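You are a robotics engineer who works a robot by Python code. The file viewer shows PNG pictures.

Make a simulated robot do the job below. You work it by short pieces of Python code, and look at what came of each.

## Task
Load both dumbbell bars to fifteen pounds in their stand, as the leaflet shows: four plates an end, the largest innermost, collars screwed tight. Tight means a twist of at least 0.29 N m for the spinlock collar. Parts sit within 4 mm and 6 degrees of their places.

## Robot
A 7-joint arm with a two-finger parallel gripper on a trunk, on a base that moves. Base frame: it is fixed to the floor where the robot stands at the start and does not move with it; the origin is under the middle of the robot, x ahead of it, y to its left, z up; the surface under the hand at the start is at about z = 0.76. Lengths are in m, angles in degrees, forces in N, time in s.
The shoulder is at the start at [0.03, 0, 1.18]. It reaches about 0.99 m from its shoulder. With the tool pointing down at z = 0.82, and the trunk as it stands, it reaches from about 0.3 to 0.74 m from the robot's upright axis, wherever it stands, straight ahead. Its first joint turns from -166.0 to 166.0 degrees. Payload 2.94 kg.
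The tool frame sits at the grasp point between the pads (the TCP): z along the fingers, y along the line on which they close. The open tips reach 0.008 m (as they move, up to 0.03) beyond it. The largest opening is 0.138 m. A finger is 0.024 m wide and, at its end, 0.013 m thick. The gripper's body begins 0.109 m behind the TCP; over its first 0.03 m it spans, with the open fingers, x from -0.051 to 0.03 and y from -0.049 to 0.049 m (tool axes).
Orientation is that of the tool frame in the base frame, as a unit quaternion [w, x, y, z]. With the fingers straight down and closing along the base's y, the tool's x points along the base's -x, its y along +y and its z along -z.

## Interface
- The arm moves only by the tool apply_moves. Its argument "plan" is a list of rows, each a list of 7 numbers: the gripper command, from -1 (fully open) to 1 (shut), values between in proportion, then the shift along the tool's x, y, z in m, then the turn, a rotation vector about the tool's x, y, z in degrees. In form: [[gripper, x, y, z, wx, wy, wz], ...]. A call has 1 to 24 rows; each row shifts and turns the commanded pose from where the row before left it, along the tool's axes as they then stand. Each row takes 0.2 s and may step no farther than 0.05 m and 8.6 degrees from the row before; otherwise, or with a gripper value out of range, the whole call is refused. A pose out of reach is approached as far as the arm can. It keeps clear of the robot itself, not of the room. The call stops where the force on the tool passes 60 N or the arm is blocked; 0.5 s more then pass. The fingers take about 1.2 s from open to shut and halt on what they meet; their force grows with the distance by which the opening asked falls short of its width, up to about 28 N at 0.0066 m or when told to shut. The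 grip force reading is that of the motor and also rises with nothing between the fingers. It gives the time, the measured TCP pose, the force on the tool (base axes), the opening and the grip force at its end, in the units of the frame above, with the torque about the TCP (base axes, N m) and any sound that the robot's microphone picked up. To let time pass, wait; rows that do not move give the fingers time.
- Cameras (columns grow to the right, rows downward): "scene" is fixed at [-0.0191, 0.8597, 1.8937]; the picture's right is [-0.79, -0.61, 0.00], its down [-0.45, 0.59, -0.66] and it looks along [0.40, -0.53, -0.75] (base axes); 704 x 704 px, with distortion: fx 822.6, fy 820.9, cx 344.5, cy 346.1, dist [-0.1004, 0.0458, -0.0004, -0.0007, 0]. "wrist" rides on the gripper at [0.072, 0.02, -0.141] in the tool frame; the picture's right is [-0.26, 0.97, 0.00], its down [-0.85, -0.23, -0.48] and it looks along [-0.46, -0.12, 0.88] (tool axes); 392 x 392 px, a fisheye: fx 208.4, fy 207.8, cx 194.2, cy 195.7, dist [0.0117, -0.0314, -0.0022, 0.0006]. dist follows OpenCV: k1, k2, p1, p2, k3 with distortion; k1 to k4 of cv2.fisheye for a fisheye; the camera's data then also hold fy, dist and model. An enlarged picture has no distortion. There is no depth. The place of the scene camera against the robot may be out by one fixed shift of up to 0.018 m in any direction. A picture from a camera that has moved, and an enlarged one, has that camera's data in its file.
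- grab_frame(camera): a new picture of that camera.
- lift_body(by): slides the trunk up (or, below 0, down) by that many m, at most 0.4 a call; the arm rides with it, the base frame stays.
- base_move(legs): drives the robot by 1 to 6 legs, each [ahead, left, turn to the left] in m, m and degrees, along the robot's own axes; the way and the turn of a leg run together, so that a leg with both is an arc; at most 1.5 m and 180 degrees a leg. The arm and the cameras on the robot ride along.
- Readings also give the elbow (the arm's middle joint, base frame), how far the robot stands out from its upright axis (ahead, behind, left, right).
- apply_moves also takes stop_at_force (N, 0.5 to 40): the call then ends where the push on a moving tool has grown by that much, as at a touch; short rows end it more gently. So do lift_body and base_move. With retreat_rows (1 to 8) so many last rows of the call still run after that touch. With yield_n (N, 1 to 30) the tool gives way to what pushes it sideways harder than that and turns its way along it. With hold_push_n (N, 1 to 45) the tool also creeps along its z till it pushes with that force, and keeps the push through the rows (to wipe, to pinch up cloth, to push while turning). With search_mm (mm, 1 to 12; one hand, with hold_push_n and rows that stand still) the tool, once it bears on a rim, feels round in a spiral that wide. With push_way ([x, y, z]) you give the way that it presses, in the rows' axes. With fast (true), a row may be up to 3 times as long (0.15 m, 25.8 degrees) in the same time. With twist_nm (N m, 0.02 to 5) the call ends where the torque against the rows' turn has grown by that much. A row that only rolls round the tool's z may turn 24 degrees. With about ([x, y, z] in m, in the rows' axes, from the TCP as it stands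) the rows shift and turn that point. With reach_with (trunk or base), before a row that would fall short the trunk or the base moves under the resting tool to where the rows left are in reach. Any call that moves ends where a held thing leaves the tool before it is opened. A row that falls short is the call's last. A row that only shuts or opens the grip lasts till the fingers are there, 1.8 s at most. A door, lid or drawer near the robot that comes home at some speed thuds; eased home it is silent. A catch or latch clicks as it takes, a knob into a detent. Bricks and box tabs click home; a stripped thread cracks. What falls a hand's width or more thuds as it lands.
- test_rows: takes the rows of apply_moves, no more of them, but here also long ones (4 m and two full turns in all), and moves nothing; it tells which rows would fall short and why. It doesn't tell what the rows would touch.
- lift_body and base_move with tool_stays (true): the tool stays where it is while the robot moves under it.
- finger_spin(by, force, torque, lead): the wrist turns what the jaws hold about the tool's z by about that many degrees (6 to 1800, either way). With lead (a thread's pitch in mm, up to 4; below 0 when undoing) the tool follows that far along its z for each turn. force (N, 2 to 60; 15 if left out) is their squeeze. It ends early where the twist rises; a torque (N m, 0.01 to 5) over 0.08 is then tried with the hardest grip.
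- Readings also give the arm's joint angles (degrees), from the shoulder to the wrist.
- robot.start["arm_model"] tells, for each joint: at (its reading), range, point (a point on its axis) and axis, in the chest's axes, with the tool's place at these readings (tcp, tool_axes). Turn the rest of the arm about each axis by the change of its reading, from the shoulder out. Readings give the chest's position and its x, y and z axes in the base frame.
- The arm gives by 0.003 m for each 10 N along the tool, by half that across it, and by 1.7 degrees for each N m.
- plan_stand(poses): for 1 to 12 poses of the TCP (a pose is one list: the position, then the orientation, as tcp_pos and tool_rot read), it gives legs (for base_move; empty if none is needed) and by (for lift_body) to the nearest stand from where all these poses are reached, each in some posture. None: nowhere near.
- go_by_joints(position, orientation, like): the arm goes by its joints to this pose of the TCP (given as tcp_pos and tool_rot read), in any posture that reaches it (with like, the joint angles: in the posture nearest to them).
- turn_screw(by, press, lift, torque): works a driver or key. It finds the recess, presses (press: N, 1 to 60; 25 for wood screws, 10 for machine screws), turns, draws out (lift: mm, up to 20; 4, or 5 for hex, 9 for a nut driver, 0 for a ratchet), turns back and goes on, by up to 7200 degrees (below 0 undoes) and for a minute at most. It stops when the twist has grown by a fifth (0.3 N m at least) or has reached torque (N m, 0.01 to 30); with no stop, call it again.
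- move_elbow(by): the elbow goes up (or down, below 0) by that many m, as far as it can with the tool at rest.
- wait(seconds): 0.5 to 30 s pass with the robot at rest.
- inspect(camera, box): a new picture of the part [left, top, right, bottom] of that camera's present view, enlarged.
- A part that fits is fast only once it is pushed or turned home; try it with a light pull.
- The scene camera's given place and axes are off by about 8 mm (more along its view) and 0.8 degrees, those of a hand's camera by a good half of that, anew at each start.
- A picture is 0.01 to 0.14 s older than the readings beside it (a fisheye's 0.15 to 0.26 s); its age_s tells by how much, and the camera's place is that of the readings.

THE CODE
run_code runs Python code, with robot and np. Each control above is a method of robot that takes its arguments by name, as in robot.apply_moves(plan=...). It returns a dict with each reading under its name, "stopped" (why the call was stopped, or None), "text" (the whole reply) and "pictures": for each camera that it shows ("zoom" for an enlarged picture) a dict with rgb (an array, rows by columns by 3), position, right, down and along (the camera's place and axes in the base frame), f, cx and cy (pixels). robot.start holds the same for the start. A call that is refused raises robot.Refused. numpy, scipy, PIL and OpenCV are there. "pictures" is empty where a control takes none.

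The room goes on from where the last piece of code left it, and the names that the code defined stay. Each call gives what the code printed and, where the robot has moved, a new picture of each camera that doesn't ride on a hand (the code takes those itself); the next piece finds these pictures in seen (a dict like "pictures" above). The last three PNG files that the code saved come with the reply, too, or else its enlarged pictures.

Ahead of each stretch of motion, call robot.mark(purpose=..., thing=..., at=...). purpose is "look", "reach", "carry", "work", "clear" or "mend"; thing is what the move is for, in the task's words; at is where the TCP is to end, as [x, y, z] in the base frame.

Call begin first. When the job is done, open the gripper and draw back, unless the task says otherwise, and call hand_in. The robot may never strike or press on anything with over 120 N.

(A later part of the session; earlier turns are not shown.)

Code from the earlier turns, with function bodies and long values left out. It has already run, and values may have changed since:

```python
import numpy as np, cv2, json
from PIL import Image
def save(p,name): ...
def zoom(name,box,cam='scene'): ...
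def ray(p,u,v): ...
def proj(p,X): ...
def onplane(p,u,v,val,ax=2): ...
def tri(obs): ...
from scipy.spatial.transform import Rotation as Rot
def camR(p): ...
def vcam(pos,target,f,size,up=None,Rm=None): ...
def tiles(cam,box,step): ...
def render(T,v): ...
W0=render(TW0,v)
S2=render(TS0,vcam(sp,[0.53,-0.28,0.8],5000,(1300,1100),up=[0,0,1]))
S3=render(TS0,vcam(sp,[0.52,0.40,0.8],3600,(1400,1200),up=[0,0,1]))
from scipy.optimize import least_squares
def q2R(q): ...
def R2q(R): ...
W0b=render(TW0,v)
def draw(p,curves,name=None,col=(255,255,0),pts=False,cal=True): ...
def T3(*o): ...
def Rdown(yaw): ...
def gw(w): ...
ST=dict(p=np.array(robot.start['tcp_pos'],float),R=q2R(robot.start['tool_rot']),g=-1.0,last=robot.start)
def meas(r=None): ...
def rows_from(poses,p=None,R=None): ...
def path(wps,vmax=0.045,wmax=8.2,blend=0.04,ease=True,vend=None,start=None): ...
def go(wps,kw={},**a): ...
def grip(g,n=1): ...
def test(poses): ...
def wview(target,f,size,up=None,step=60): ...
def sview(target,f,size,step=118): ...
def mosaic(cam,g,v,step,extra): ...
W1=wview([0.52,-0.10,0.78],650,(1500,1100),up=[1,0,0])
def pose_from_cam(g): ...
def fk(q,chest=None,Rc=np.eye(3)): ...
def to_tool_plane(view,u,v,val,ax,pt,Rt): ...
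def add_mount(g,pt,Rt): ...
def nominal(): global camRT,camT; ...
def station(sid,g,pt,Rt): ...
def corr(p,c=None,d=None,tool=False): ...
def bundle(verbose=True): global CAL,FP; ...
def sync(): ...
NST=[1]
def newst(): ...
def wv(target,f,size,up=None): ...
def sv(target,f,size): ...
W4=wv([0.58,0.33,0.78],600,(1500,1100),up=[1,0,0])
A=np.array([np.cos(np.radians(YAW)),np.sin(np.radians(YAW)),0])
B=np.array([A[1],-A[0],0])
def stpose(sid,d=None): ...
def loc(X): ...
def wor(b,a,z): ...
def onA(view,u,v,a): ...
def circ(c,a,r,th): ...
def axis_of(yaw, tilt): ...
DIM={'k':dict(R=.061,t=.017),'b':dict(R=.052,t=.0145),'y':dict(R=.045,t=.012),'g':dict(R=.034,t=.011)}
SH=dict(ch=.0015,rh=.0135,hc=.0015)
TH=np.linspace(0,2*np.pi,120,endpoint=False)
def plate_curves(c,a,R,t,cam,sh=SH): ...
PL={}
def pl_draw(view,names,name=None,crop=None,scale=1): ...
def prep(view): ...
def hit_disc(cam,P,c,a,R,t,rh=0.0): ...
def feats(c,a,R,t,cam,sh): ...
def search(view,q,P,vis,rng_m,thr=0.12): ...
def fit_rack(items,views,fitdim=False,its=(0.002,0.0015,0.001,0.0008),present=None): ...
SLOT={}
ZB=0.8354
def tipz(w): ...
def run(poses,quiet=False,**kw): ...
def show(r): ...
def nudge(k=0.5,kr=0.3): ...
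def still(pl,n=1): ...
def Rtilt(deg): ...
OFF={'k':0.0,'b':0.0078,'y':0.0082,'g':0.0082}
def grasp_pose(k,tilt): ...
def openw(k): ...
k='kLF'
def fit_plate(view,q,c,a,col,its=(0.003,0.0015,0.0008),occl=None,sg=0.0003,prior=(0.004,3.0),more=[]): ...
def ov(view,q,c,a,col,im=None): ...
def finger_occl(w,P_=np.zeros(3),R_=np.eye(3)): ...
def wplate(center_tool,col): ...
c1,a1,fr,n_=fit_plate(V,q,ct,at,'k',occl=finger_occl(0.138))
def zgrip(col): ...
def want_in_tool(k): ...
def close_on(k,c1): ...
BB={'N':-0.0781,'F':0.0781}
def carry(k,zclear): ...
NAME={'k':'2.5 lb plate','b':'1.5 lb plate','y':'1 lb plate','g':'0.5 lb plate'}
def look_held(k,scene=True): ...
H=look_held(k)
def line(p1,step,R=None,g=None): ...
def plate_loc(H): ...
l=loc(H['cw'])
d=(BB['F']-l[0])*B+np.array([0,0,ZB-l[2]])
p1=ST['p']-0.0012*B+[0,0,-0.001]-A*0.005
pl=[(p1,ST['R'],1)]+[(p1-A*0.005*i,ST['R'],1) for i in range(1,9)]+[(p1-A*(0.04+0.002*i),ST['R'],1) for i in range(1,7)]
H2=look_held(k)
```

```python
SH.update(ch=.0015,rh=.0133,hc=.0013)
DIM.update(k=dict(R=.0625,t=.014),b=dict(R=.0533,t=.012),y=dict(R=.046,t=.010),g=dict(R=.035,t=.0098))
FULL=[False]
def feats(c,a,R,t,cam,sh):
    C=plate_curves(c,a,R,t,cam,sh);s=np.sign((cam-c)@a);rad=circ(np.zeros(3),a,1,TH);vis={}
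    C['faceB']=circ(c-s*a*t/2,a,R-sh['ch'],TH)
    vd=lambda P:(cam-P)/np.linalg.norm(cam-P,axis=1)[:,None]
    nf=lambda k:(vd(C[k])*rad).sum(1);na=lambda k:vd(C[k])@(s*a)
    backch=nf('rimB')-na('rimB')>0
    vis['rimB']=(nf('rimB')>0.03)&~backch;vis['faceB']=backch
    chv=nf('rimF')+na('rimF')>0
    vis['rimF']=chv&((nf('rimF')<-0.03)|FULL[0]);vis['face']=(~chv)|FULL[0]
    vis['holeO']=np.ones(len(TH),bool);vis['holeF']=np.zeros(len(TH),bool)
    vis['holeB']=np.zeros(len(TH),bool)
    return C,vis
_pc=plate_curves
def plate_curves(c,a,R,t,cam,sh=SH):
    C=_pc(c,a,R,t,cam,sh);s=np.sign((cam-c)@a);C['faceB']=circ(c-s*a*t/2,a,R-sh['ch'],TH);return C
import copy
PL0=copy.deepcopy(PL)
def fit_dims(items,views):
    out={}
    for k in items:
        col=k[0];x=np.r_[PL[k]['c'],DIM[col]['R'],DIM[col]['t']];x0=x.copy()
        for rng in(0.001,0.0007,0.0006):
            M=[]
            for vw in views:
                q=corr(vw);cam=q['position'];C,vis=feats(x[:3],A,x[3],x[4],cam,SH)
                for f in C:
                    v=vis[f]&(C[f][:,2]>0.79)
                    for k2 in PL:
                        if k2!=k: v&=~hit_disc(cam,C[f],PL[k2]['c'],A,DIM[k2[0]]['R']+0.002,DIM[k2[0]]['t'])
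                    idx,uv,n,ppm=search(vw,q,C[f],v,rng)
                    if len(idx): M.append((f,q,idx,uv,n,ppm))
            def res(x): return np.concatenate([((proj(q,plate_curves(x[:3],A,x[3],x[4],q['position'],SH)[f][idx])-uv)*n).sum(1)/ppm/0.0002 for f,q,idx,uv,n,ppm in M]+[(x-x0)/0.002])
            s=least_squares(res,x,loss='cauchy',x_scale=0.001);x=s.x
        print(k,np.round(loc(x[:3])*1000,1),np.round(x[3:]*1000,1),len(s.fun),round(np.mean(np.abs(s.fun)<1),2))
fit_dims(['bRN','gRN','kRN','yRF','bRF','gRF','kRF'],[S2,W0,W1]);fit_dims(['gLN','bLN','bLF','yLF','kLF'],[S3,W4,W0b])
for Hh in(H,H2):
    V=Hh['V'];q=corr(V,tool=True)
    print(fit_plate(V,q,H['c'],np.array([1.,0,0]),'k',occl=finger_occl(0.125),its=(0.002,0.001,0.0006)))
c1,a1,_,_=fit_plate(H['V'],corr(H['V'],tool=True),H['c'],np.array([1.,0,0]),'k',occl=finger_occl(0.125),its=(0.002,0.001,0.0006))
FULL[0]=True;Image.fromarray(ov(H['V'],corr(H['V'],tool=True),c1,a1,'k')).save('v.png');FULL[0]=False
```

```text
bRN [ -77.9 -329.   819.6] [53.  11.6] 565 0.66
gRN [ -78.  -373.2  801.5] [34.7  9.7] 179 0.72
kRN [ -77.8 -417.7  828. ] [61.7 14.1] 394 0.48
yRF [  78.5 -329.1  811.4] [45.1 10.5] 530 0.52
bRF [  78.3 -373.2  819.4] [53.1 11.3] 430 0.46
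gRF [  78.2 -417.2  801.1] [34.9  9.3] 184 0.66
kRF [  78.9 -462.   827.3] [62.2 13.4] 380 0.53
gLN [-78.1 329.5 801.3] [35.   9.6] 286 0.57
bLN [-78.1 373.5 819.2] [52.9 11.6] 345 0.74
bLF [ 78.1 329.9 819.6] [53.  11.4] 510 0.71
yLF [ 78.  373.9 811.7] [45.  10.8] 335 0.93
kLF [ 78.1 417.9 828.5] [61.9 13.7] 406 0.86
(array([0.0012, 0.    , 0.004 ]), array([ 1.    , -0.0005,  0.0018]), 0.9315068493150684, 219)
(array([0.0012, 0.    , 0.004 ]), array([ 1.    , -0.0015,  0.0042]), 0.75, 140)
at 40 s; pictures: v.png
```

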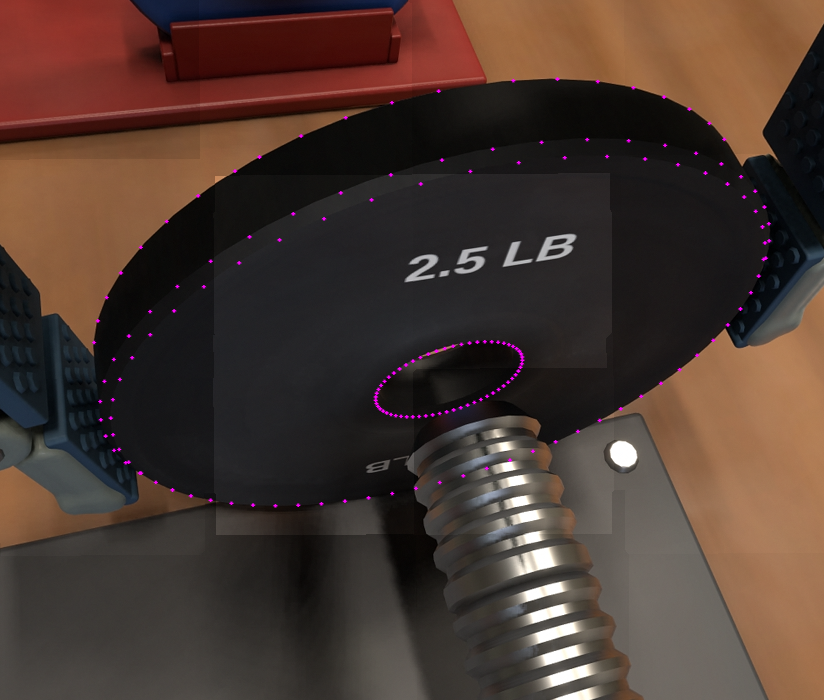

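```python
DIM.update(k=dict(R=.062,t=.0138),b=dict(R=.053,t=.0115),y=dict(R=.045,t=.0107),g=dict(R=.035,t=.0096));SH.update(ch=.0013)
for kk in PL: PL[kk]['c'][2]={'k':0.828,'b':0.8193,'y':0.8114,'g':0.8013}[kk[0]]
ZB=0.835
INRACK=set(PL)-{'kLF'}
def release(k,back=0.003):
    side=1 if k[1]=='L' else -1
    robot.mark(purpose='clear',thing=NAME[k[0]],at=(ST['p']+side*0.04*A+[0,0,0.06]).tolist())
    pm=meas()[0];lag=(pm-ST['p'])@A*side
    g=gw(openw(k))
    return run([(ST['p'],ST['R'],g),(ST['p']+side*A*max(0.001,lag),ST['R'],g)])
def reach(k,tilt,prev):
    side0=1 if prev[1]=='L' else -1;side=1 if k[1]=='L' else -1
    pg,Rg=grasp_pose(k,tilt);P=ST['p'].copy();g=gw(openw(k));l=loc(P);lg=loc(pg)
    robot.mark(purpose='reach',thing=NAME[k[0]],at=pg.tolist())
    tops=[PL[j]['c'][2]+DIM[j[0]]['R'] for j in INRACK if j[1]==k[1] and SLOT[j]<=SLOT[k]]
    zr=max(tops)+0.015+tipz(openw(k))
    if side0==side:
        wps=[(wor(l[0],l[1]+side*0.035,l[2]+0.025),ST['R'],ST['g']),(wor(l[0]*0.7+lg[0]*0.3,side*0.21,max(zr,0.895)),Rot.from_matrix([ST['R'],Rg]).mean().as_matrix(),g)]
    else:
        zr2=0.8974+0.02+0.03
        wps=[(wor(l[0],l[1]+side0*0.008,l[2]+0.04),ST['R'],ST['g']),(wor(l[0],l[1]+side0*0.002,zr2+0.005),ST['R'],ST['g']),(wor(lg[0],side*0.17,zr2),Rg,g)]
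    above=pg-Rg[:,2]*(zr-pg[2])/abs(Rg[2,2])
    wps+=[(above-side*A*0.012,Rg,g),(pg-Rg[:,2]*0.045,Rg,g),(pg-Rg[:,2]*0.018,Rg,g)]
    pl=path(wps,blend=0.022)
    r=run(still(pl))
    assert not r['stopped']
    newst();pt,Rt=stpose(NST[0])
    ct=Rt.T@(PL[k]['c']-pt);at=Rt.T@A
    V=wplate(ct,k[0]);q=corr(V,tool=True)
    c1,a1,fr,n_=fit_plate(V,q,ct,at,k[0],occl=rack_occl(k,pt,Rt),its=(0.0025,0.0012,0.0007))
    print('pre',np.round(ct*1000,1),'->',np.round(c1*1000,1),'axis',np.round(np.degrees(a1[1:]),1),round(fr,2),n_)
    Image.fromarray(ov(V,q,c1,a1,k[0])).save('pre.png')
    if np.linalg.norm(c1-ct)>0.0035 or fr<0.55: raise Exception('check the fit')
    return 0.7*c1+0.3*ct
def rack_occl(k,pt,Rt):
    fo=finger_occl(openw(k))
    def oc(cam,P):
        o=fo(cam,P);cw=pt+Rt@cam;Pw=pt+P@Rt.T
        o|=Pw[:,2]<0.79
        for j in INRACK:
            if j!=k: o|=hit_disc(cw,Pw,PL[j]['c'],A,DIM[j[0]]['R']+0.002,DIM[j[0]]['t'])
        return o
    return oc
release('kLF')
k='kLN';c1=reach(k,0,'kLF')
```

```text
t 42.7  loc [ 78.6  83.9 838.6] err [ 1.2 -0.4 -0.5] [-0.21  0.08 -0.17] F [ 0.5 -0.4  0.9] T [-0.02 -0.03 -0.01] w 0.1377 ff 0.0 q [-6.6, 52.6, 14.6, 93.9, -27.6, 29.3, -55.6]
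t 45.9  loc [-76.4 457.9 848.1] err [ 1.6 -3.9  0.1] [-0.09 -0.24 -0.08] F [-0.3  0.1 -0.5] T [-0.02  0.    0.01] w 0.1377 ff 0.0 q [-45.6, 65.5, 18.6, 63.7, -21.3, 53.9, -27.5]
pre [-3.8  1.8 19.9] -> [-2.   2.6 18.7] axis [-0.  -0.2] 0.99 209
at 46 s; pictures: scene, pre.png
```

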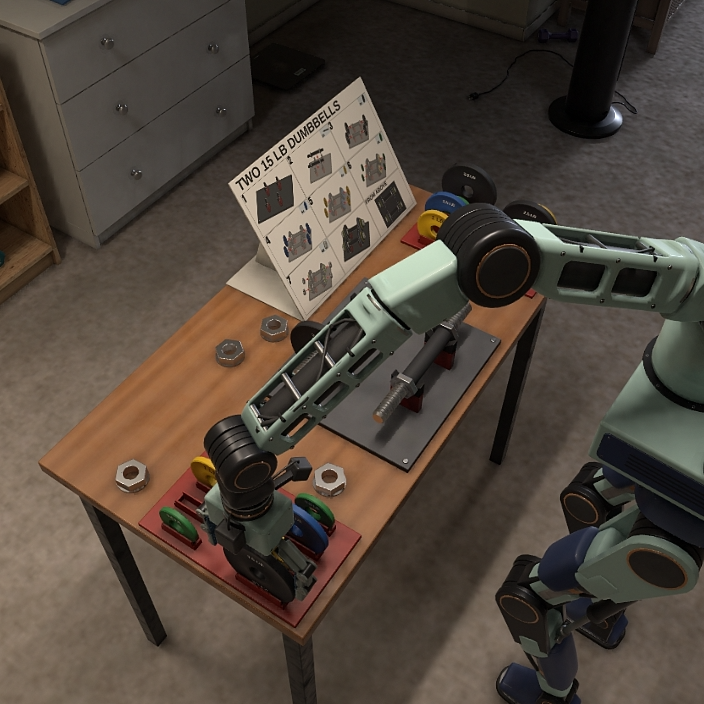

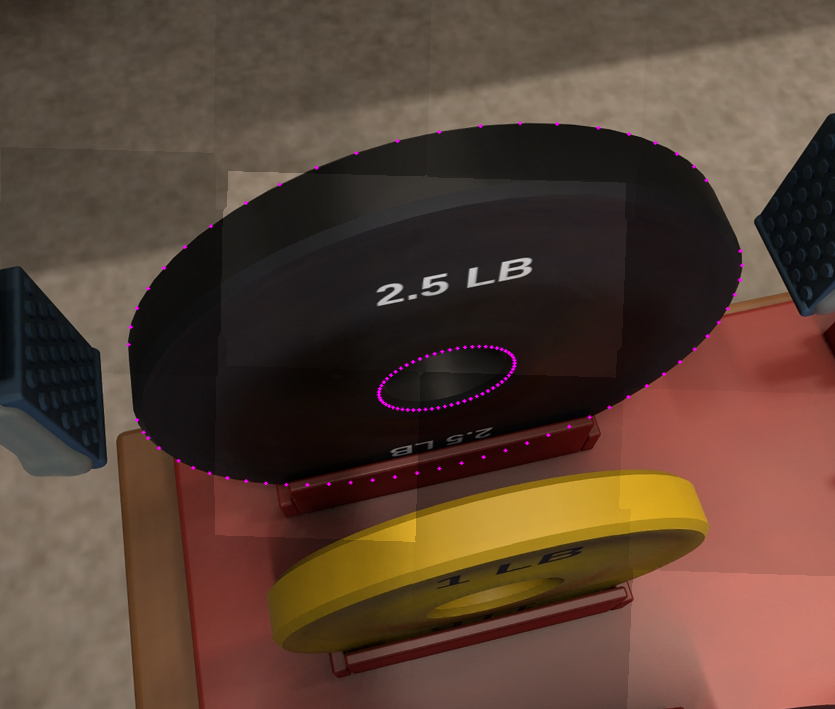

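```python
def look_held(k,scene=True,c0=None):
    newst();pt,Rt=stpose(NST[0]);col=k[0]
    ct=want_in_tool(k) if c0 is None else c0;V=wplate(ct,col);q=corr(V,tool=True);w=2*DIM[col]['R']
    best=None
    for dx in(0,0.0015,-0.0015):
        f=fit_plate(V,q,ct+[dx,0,0.0005],np.array([1.,0,0]),col,occl=finger_occl(w),its=(0.0025,0.0012,0.0007))
        if best is None or f[2]*f[3]>best[2]*best[3]: best=f
    c1,a1,fr,n_=best
    cw=pt+Rt@c1;aw=Rt@a1;aw*=np.sign(aw@A)
    print('in hand',np.round(c1*1000,1),np.round(np.degrees(a1[1:]),1),'inl',round(fr,2),n_,'| loc',np.round(loc(cw)*1000,1),'axis dev',np.round(np.degrees([aw@B,aw[2]]),1))
    im=ov(V,q,c1,a1,col);out=dict(c=c1,a=a1,cw=cw,aw=aw,V=V,fr=fr)
    if scene:
        S=sv(cw,4500,(600,im.shape[0] if im.shape[0]>500 else 560));qs=corr(S)
        c2,a2,fr2,n2=fit_plate(S,qs,cw,aw,col,occl=finger_occl(w,pt,Rt),prior=(0.001,0.7),its=(0.002,0.001))
        o=qs['position'];c2=o+(c2-o)*((cw-o)@A)/((c2-o)@A)
        print('scene loc',np.round(loc(c2)*1000,1),round(fr2,2),n2);out['cs']=c2;out['S']=S
        i2=ov(S,qs,cw,aw,col)
        Hh=max(im.shape[0],i2.shape[0]);pad=lambda x:np.pad(x,((0,Hh-x.shape[0]),(0,0),(0,0)))
        im=np.hstack([pad(im),pad(i2)])
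    Image.fromarray(im).save('held.png');return out
def zclear(k):
    tops=[PL[j]['c'][2]+DIM[j[0]]['R'] for j in INRACK if j[1:]==k[1:] and SLOT[j]<SLOT[k]]
    return max(tops+[0.80])+DIM[k[0]]['R']+0.018
close_on(k,c1);INRACK.discard(k)
r=carry(k,zclear(k));H=look_held(k)
```

```text
t 46.9  loc [-80.8 464.1 829.1] err [-0.4 -0.2 -1.8] [-0.17 -0.16 -0.08] F [0.6 0.5 0.1] T [-0.01  0.    0.02] w 0.1377 ff 0.0 q [-46.4, 67.7, 18.3, 62.2, -21.6, 53.1, -27.1]
t 47.9  loc [-79.2 463.5 830.1] err [ 1.2 -0.8 -0.8] [-0.1  -0.4  -0.16] F [2.5 0.2 0.9] T [-0.04 -0.32  0.05] w 0.1226 ff 28.0 q [-46.5, 67.6, 18.2, 62.4, -21.6, 52.9, -27.0]
   > mean force: [1.38, -0.33, 1.18]
t 51.2  loc [-76.4 170.5 833.6] err [ 1.7  0.5 -3.4] [0.18 0.07 0.12] F [ 0.8  0.8 -9. ] T [ 0.02 -0.08  0.  ] w 0.1226 ff 27.8 q [-19.1, 45.4, 14.6, 112.0, -24.4, 25.4, -42.3]
in hand [3.1 0.2 1.9] [-0.  0.] inl 0.87 215 | loc [-76.5 167.2 831.8] axis dev [-0.1  0.2]
scene loc [-76.3 167.2 832.1] 0.92 171
at 51 s; pictures: scene, held.png
```

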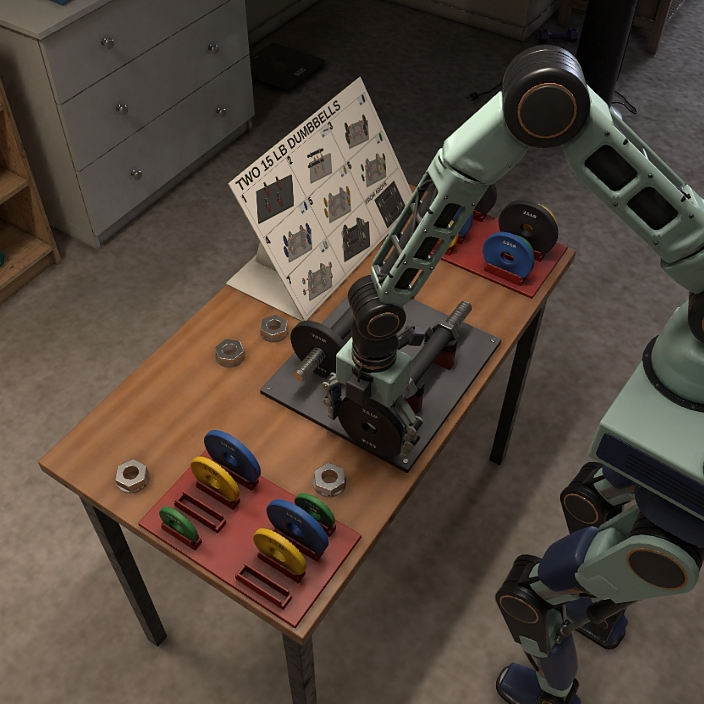

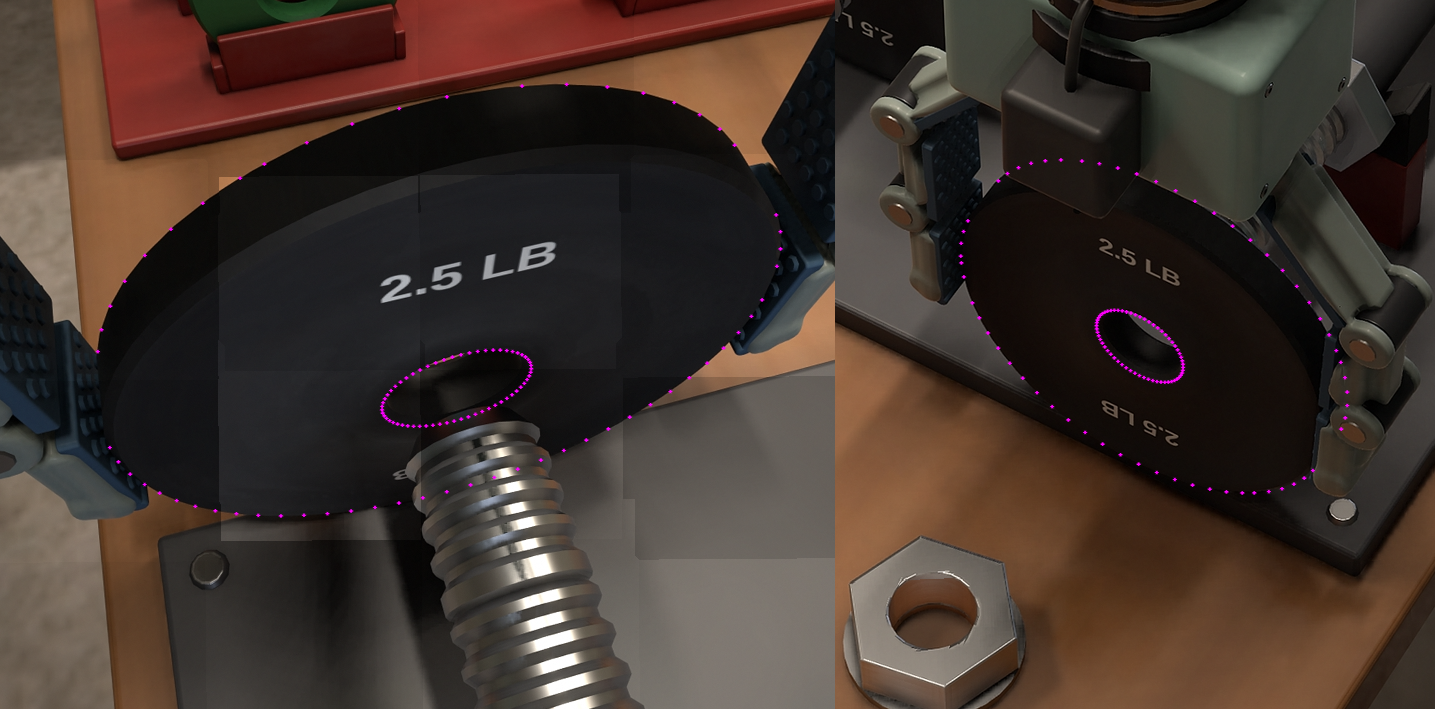

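```python
STACK={'LF':0.076+0.0138,'LN':0.076,'RF':0.076,'RN':0.076}
AX={'LF':[0.0785,0.8348],'LN':[-0.0781,0.835],'RF':[0.0781,0.835],'RN':[-0.0781,0.835]}
WT={'k':11.0,'b':6.6,'y':4.4,'g':2.2}
def insert(k,H):
    side=1 if k[1]=='L' else -1;e=k[1:];t=DIM[k[0]]['t'];dirn=-side*A
    pm=meas()[0];l=loc(H['cw']);err=pm-ST['p']
    d=(AX[e][0]-l[0])*B+np.array([0,0,AX[e][1]-l[2]])
    lat=err-A*(err@A);d=d+0.4*lat
    gap=side*l[1]-t/2-0.152
    print('gap',round(gap*1000,1),'corr',np.round([d@B*1000,d[2]*1000],1))
    p1=ST['p']+d+dirn*0.002
    n=int(np.ceil((gap+0.014)/0.005))
    pl=[(p1,ST['R'],1)]+[(p1+dirn*0.005*i,ST['R'],1) for i in range(1,n+1)]
    r=run(pl,stop_at_force=8);l=plate_loc(H);print('  plate',np.round(l*1000,1))
    if r['stopped']: raise Exception('stopped at the tip')
    F=np.array(r['contact_force'])+[0,0,WT[k[0]]];Fl=F-A*(F@A);m=np.linalg.norm(Fl)
    d=Fl/m*min(0.0015,0.0003*m) if m>1.5 else 0.5*((AX[e][0]-l[0])*B+np.array([0,0,AX[e][1]-l[2]]))
    rem=side*(l[1]+(ST['p']-meas()[0])@A)-t/2-STACK[e]
    p0_=ST['p']+d;s=list(np.linspace(0,rem-0.003,max(2,int(np.ceil((rem-0.003)/0.005))+1))[1:])+[rem-0.001,rem+0.001,rem+0.0025,rem+0.004]
    r=run([(p0_+dirn*x,ST['R'],1) for x in s],stop_at_force=6);l=plate_loc(H)
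    print('  plate',np.round(l*1000,1),'gap to the stack',round((side*l[1]-t/2-STACK[e])*1000,1))
    return side*l[1]-t/2-STACK[e]
gp=insert(k,H)
def check(k):
    e=k[1:];side=1 if k[1]=='L' else -1
    c=wor(BB[k[2]],side*0.10,ZB)
    V=wv(c,700,(760,640),up=[0,0,1]);S=sv(c,4500,(640,640))
    Image.fromarray(np.hstack([V['rgb'],S['rgb']])).save('chk.png');return V,S
newst();_=check(k)
```

```text
gap 8.3 corr [-0.9  1.8]
t 52.9  loc [-78.8 141.8 837.5] err [ 0.2 -1.2 -1.3] [0.26 0.15 0.12] F [  0.    0.  -12.1] T [-0.02 -0.01  0.02] w 0.1226 ff 27.6 q [-15.6, 44.0, 14.7, 114.7, -24.9, 24.3, -44.7]
  plate [-79.  138.6 835.6]
t 56.8 STOP loc [-79.4  85.8 837.4] err [-0.8 -0.  -1.2] [-0.06  0.   -0.05] F [  1.6   2.2 -12.6] T [ 0.13  0.01 -0.01] w 0.1226 ff 27.4 q [-8.9, 42.3, 14.1, 118.8, -26.7, 21.7, -49.5]
   > stopped in row 15: the force on the tool changed by as much as was asked; the commanded pose now lies on the row's line, as far along as the tool got
  plate [-79.5  82.6 835.5] gap to the stack -0.3
at 57 s; pictures: scene, chk.png
```

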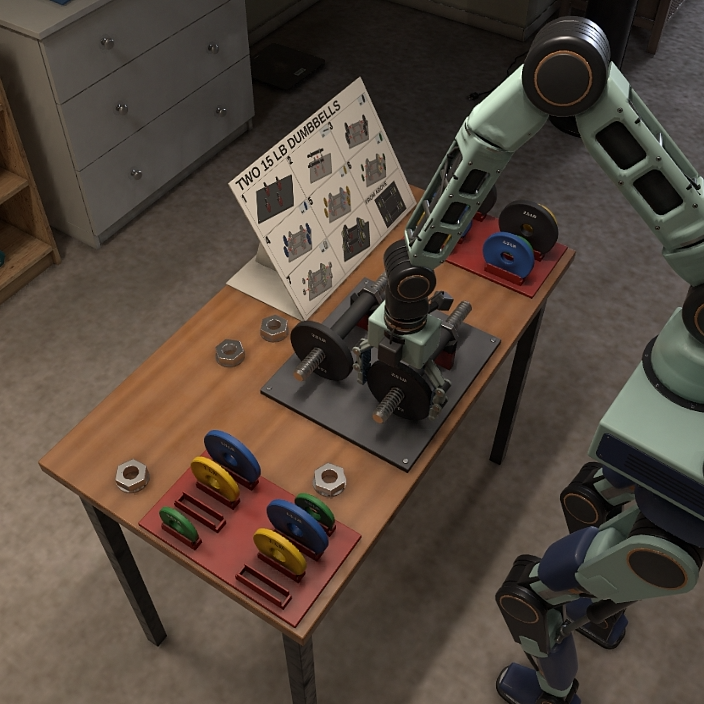

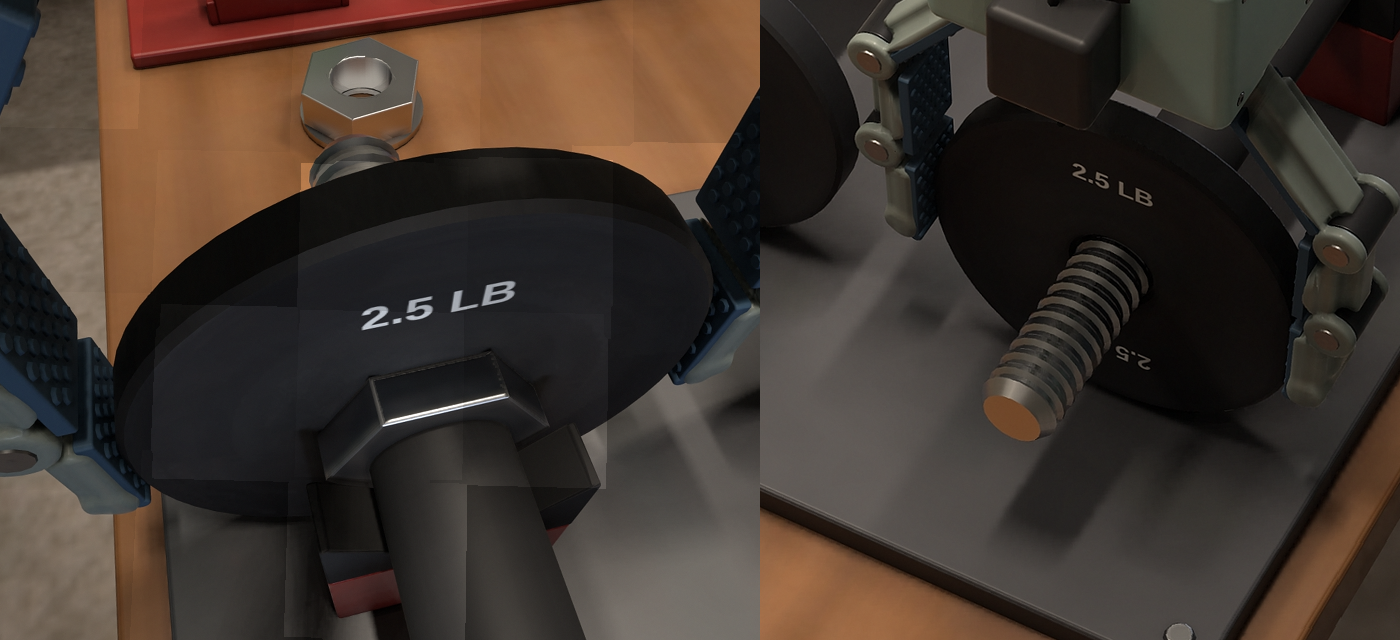

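```python
def done(k):
    STACK[k[1:]]+=DIM[k[0]]['t'];release(k)
def close_on(k,c1):
    err=meas()[0]-ST['p']
    d=ST['R']@(c1-want_in_tool(k))+0.5*err
    go([(ST['p']+d,ST['R'],ST['g'])],vmax=0.012)
    r=grip(1.0)
    assert abs(r['grip_width']-2*DIM[k[0]]['R'])<0.005,'grip'
    INRACK.discard(k)
def carry(k,zclear):
    side=1 if k[1]=='L' else -1
    nudge(0.4,0.2);R=ST['R'];ct=R@want_in_tool(k)
    P=ST['p'].copy();dz=zclear-PL[k]['c'][2];b=AX[k[1:]][0]
    a0=0.152+0.011+DIM[k[0]]['t']/2
    pre=wor(b,side*a0,ZB+0.0015)-ct
    robot.mark(purpose='carry',thing=NAME[k[0]],at=(wor(b,side*(STACK[k[1:]]+0.006),ZB)-ct).tolist())
    top=P+[0,0,dz]
    if zclear>ZB+0.06:
        wps=[(top,R,1),(wor(b,side*0.275,zclear)-ct,R,1),(wor(b,side*(a0+0.022),ZB+0.05)-ct,R,1),(wor(b,side*(a0+0.010),ZB+0.006)-ct,R,1),(pre,R,1)]
    else:
        wps=[(top,R,1),(wor(b,side*0.25,max(zclear,ZB+0.004))-ct,R,1),(wor(b,side*(a0+0.015),ZB+0.005)-ct,R,1),(pre,R,1)]
    return run(still(path(wps,vmax=0.04,blend=0.02)))
done('kLN')
k='kRF';c1=reach(k,5,'kLN')
```

```text
t 57.7  loc [-79.2  86.3 839.1] err [-0.7 -0.5  0.5] [ 0.01 -0.08 -0.05] F [0.5 0.5 0.6] T [-0.02  0.01 -0.03] w 0.1381 ff 0.1 q [-9.0, 42.2, 14.2, 118.9, -26.6, 21.8, -49.5]
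t 61.9  loc [  74.1 -463.7  848.4] err [-2.4 -1.9  0.5] [ 0.16  0.29 -0.15] F [ 0.6  0.2 -0.1] T [ 0.01 -0.    0.  ] w 0.1381 ff 0.0 q [42.9, 74.3, 21.3, 44.8, -20.1, 59.8, -121.6]
pre [-2.  -2.2 20.8] -> [-3.1 -1.9 26.9] axis [0.  0.5] 0.98 197
Traceback (most recent call last):
  File "code40", line 25, in <module>
    k='kRF';c1=reach(k,5,'kLN')
               ~~~~~^^^^^^^^^^^
  File "code37", line 34, in reach
    if np.linalg.norm(c1-ct)>0.0035 or fr<0.55: raise Exception('check the fit')
                                                ^^^^^^^^^^^^^^^^^^^^^^^^^^^^^^^^
Exception: check the fit
at 62 s; pictures: scene, pre.png
```

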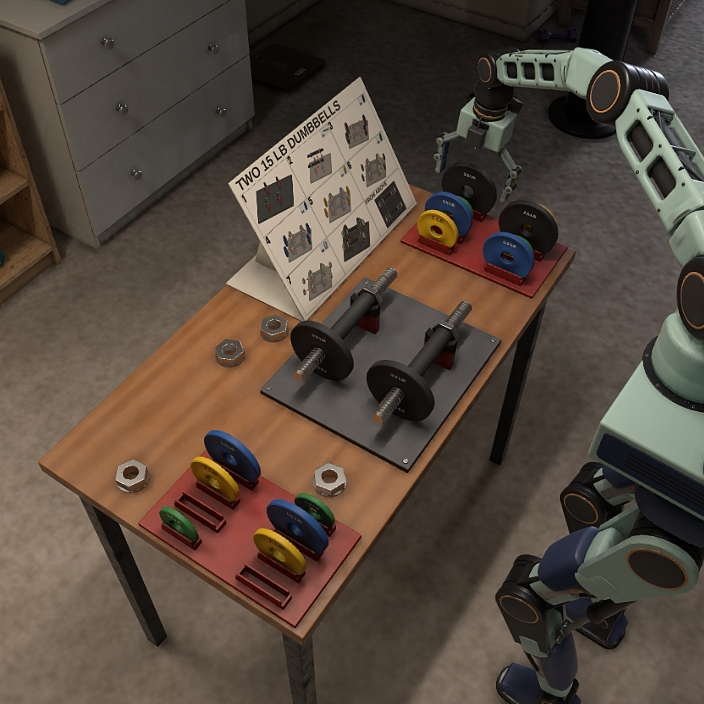

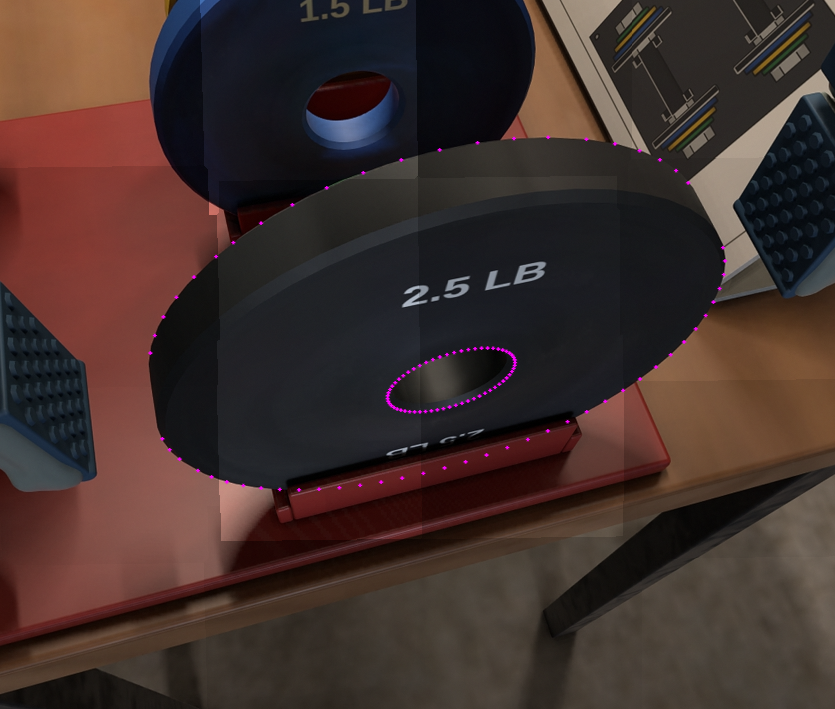

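```python
def look_rack(k):
    newst();pt,Rt=stpose(NST[0])
    ct=Rt.T@(PL[k]['c']-pt);at=Rt.T@A
    V=wplate(ct,k[0]);q=corr(V,tool=True)
    c1,a1,fr,n_=fit_plate(V,q,ct,at,k[0],occl=rack_occl(k,pt,Rt),its=(0.0025,0.0012,0.0007))
    print('pre',np.round(ct*1000,1),'->',np.round(c1*1000,1),'axis',np.round(np.degrees(a1[1:]),1),round(fr,2),n_,'age',V['tiles'][0]['age_s'])
    Image.fromarray(ov(V,q,c1,a1,k[0])).save('pre.png');return ct,c1,fr
def rest(t=0.5):
    r=robot.wait(seconds=t);ST['last']=r;show(r);return r
rest();ct,c1,fr=look_rack(k)
```

```text
t 62.4  loc [  74.  -463.9  848.9] err [-2.5 -2.1  1. ] [-0.16  0.14 -0.16] F [0.  0.  0.3] T [-0.01 -0.01  0.03] w 0.1381 ff 0.1 q [42.9, 74.1, 21.3, 45.2, -20.1, 59.5, -121.5]
   > mean force: [0.15, 0.35, 0.15]
pre [-2.3 -2.3 21.3] -> [-3.  -1.9 21.6] axis [0.1 0. ] 0.96 202 age 0.21
at 62 s; pictures: scene, pre.png
```

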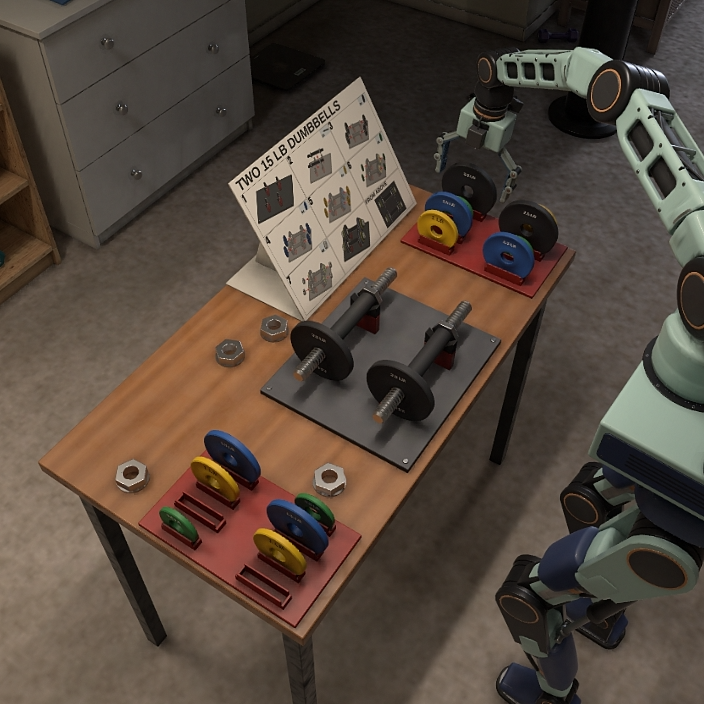

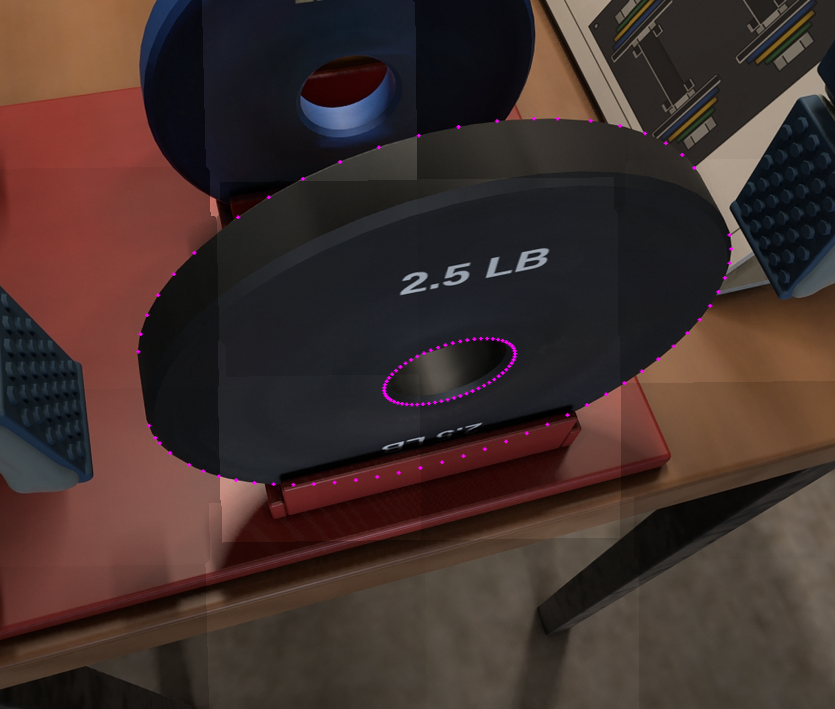

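```python
def still(pl,n=2): return pl+[pl[-1]]*n
close_on(k,(ct+c1)/2)
r=carry(k,zclear(k));H=look_held(k)
```

```text
t 63.3  loc [  76.3 -463.5  828.3] err [-2.7 -3.3 -0.9] [-0.08  0.22 -0.16] F [0.1 0.1 0.6] T [ 0.01 -0.01  0.02] w 0.1381 ff 0.2 q [42.4, 76.6, 21.0, 43.5, -20.3, 58.6, -121.6]
t 64.4  loc [  78.4 -463.4  830.6] err [-0.6 -3.2  1.4] [-0.09 -0.11 -0.16] F [2.7 1.  2.2] T [ 0.02  0.03 -0.02] w 0.1235 ff 27.3 q [42.5, 76.5, 21.1, 43.6, -20.2, 58.4, -121.6]
   > mean force: [1.11, 0.13, 1.12]
t 68.1  loc [  78.5 -171.2  838.2] err [ 0.5 -1.3 -0.3] [-0.15 -0.   -0.13] F [ -0.2  -0.5 -11. ] T [-0.02  0.    0.03] w 0.1235 ff 27.9 q [21.9, 54.5, 16.9, 89.9, -22.5, 33.8, -88.0]
   > mean force: [-0.02, 0.15, -11.22]
in hand [-1.8 -0.1  1.8] [-0.  -0.2] inl 0.94 226 | loc [  78.9 -169.2  836.5] axis dev [ 0.1 -0.3]
scene loc [  79.5 -169.2  835.7] 0.79 154
at 68 s; pictures: scene, held.png
```

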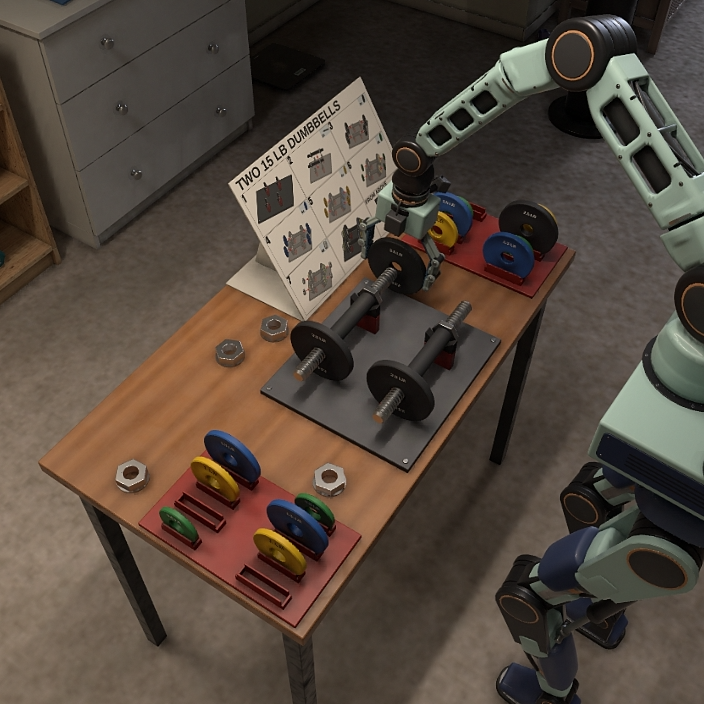

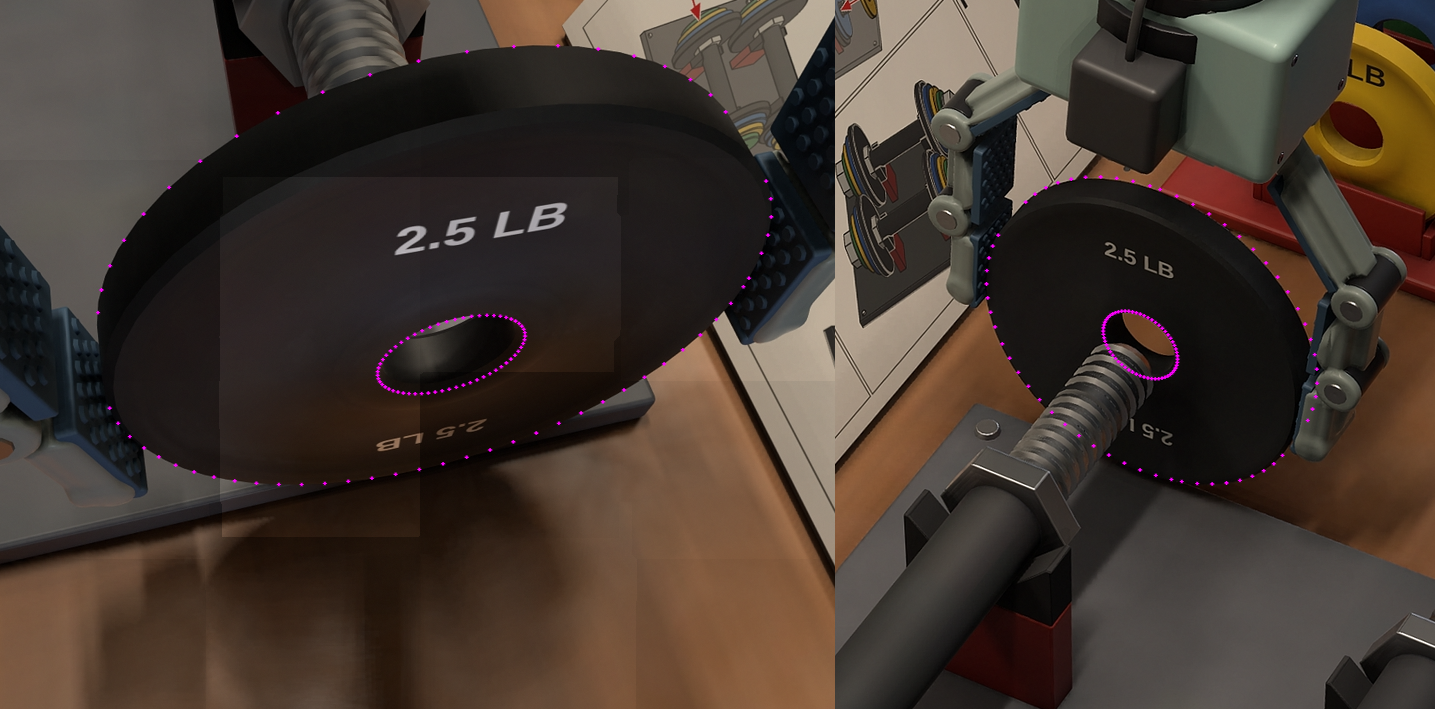

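```python
gp=insert(k,H);newst();_=check(k)
```

```text
gap 10.3 corr [-0.5 -1.6]
t 69.7  loc [  76.2 -143.6  836.9] err [-1.2 -0.7 -0. ] [-0.07 -0.08 -0.13] F [ 1.6 -0.8 -8.6] T [ 0.02 -0.   -0.02] w 0.1235 ff 27.8 q [18.8, 53.9, 16.2, 91.6, -22.6, 32.5, -84.8]
  plate [  76.5 -141.8  835.1]
t 73.6 STOP loc [ 77.8 -86.3 837.1] err [-0.1  0.  -0.5] [-0.15 -0.   -0.13] F [ -0.4  -1.9 -12.1] T [-0.03  0.    0.07] w 0.1235 ff 27.6 q [12.3, 52.8, 15.2, 93.5, -22.5, 31.5, -78.4]
   > stopped in row 16: the force on the tool changed by as much as was asked; the commanded pose now lies on the row's line, as far along as the tool got
  plate [ 78.  -84.5 835.3] gap to the stack 1.6
at 74 s; pictures: scene, chk.png
```

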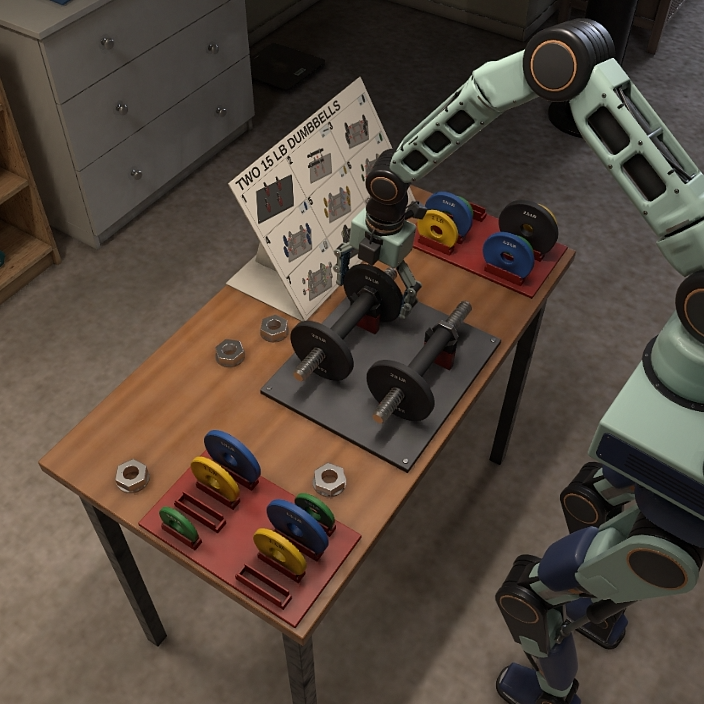

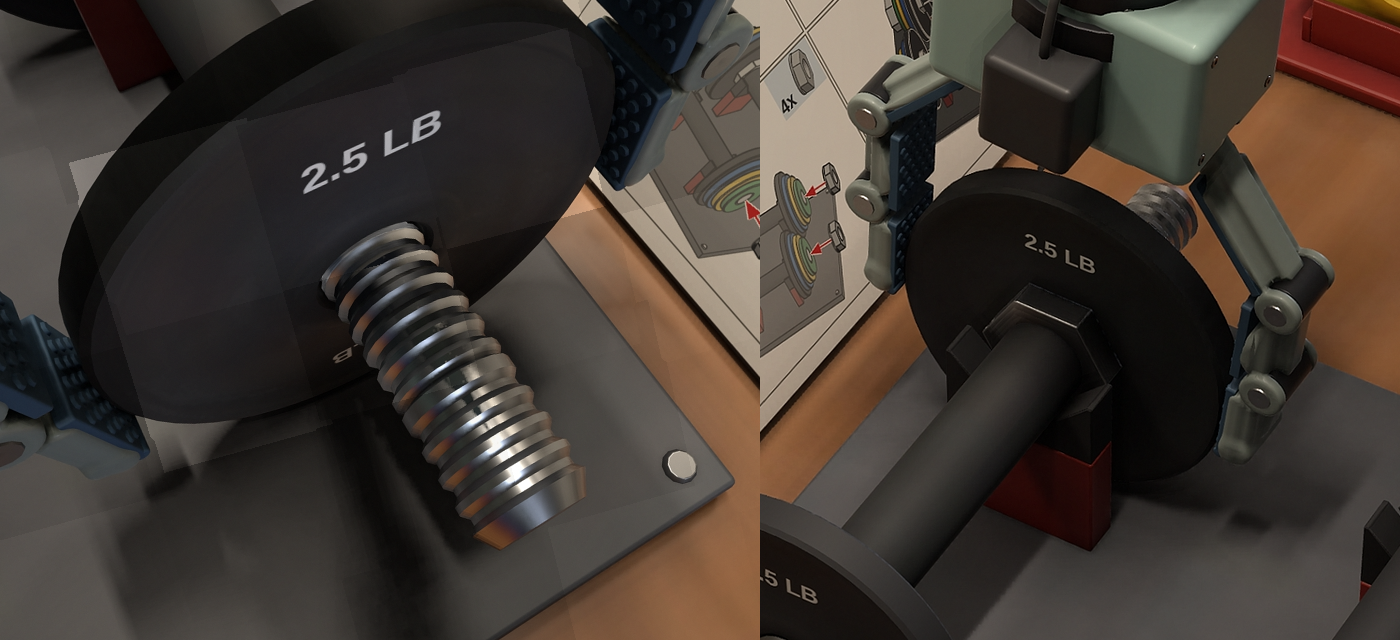

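```python
def reach(k,tilt,prev):
    side0=1 if prev[1]=='L' else -1;side=1 if k[1]=='L' else -1
    pg,Rg=grasp_pose(k,tilt);P=ST['p'].copy();g=gw(openw(k));l=loc(P);lg=loc(pg)
    robot.mark(purpose='reach',thing=NAME[k[0]],at=pg.tolist())
    tops=[PL[j]['c'][2]+DIM[j[0]]['R'] for j in INRACK if j[1]==k[1] and SLOT[j]<=SLOT[k]]
    zr=max(tops)+0.015+tipz(openw(k))
    if side0==side:
        wps=[(wor(l[0],l[1]+side*0.03,l[2]+0.03),ST['R'],ST['g']),(wor(l[0]*0.75+lg[0]*0.25,side*0.205,max(zr,0.895)),Rot.from_matrix([ST['R'],Rg]).mean().as_matrix(),g)]
    else:
        zr2=0.8974+0.02+0.03
        wps=[(wor(l[0],l[1]+side0*0.012,l[2]+0.04),ST['R'],ST['g']),(wor(l[0],l[1]+side0*0.008,zr2+0.005),ST['R'],ST['g']),(wor(lg[0],side*0.17,zr2),Rg,g)]
    above=pg-Rg[:,2]*(zr-pg[2])/abs(Rg[2,2])
    wps+=[(above-side*A*0.010,Rg,g),(pg-Rg[:,2]*0.04,Rg,g),(pg-Rg[:,2]*0.015,Rg,g)]
    r=run(still(path(wps,blend=0.02)))
    assert not r['stopped']
    ct,c1,fr=look_rack(k)
    if np.linalg.norm(c1-ct)>0.003 or fr<0.55: raise Exception('check the fit')
    return 0.6*c1+0.4*ct
STACK['RF']=0.0768
done('kRF')
k='kRN';c1=reach(k,0,'kRF')
close_on(k,c1)
r=carry(k,zclear(k));H=look_held(k)
```

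```text
t 75.2  loc [ 77.4 -86.7 837.1] err [-0.4  0.5 -0.5] [-0.15 -0.   -0.13] F [-0.8  0.9  0.3] T [-0.02  0.    0.04] w 0.1381 ff 0.1 q [12.3, 53.0, 15.3, 93.3, -22.5, 31.6, -78.5]
t 78.2  loc [ -81.1 -416.1  844.6] err [-3.1  1.6 -0.4] [ 0.08 -0.08 -0.08] F [-0.8 -0.3  0.3] T [-0.02 -0.04 -0.01] w 0.1381 ff 0.0 q [52.5, 54.1, 18.1, 89.5, -22.7, 40.1, -117.9]
   > mean force: [-0.22, 0.03, -0.3]
pre [ 1.5 -3.3 16.7] -> [ 0.3 -2.8 16.5] axis [-0.   0.3] 0.95 207 age 0.227
t 79.1  loc [ -78.3 -418.2  829.5] err [-1.7 -0.5 -0.7] [ 0.08 -0.08 -0.08] F [-0.6 -0.1 -0.3] T [-0.01 -0.03  0.04] w 0.1381 ff 0.2 q [51.8, 56.2, 17.6, 88.2, -23.1, 39.2, -117.6]
t 80.3  loc [ -78.7 -418.1  829.2] err [-2.1 -0.5 -1. ] [ 0.08 -0.08 -0.08] F [ 0.  0. -1.] T [-0.   -0.02  0.01] w 0.1228 ff 27.6 q [51.8, 56.2, 17.5, 88.2, -23.2, 39.2, -117.6]
   > mean force: [-0.37, -0.14, 0.04]
t 83.4  loc [ -77.4 -172.   836.1] err [ 0.7 -2.1 -2.4] [ 0.07  0.09 -0.06] F [  0.5  -0.  -11.3] T [ 0.01 -0.04  0.05] w 0.1228 ff 28.0 q [26.9, 43.1, 14.3, 117.6, -26.2, 22.3, -85.9]
   > mean force: [0.07, 0.15, -11.72]
in hand [-0.6  0.2  1.5] [ 0.1 -0.1] inl 0.97 229 | loc [ -77.7 -171.3  834.6] axis dev [ 0.1 -0.1]
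scene loc [ -76.8 -171.3  832.4] 0.8 163
at 83 s; pictures: scene, pre.png, held.png
```

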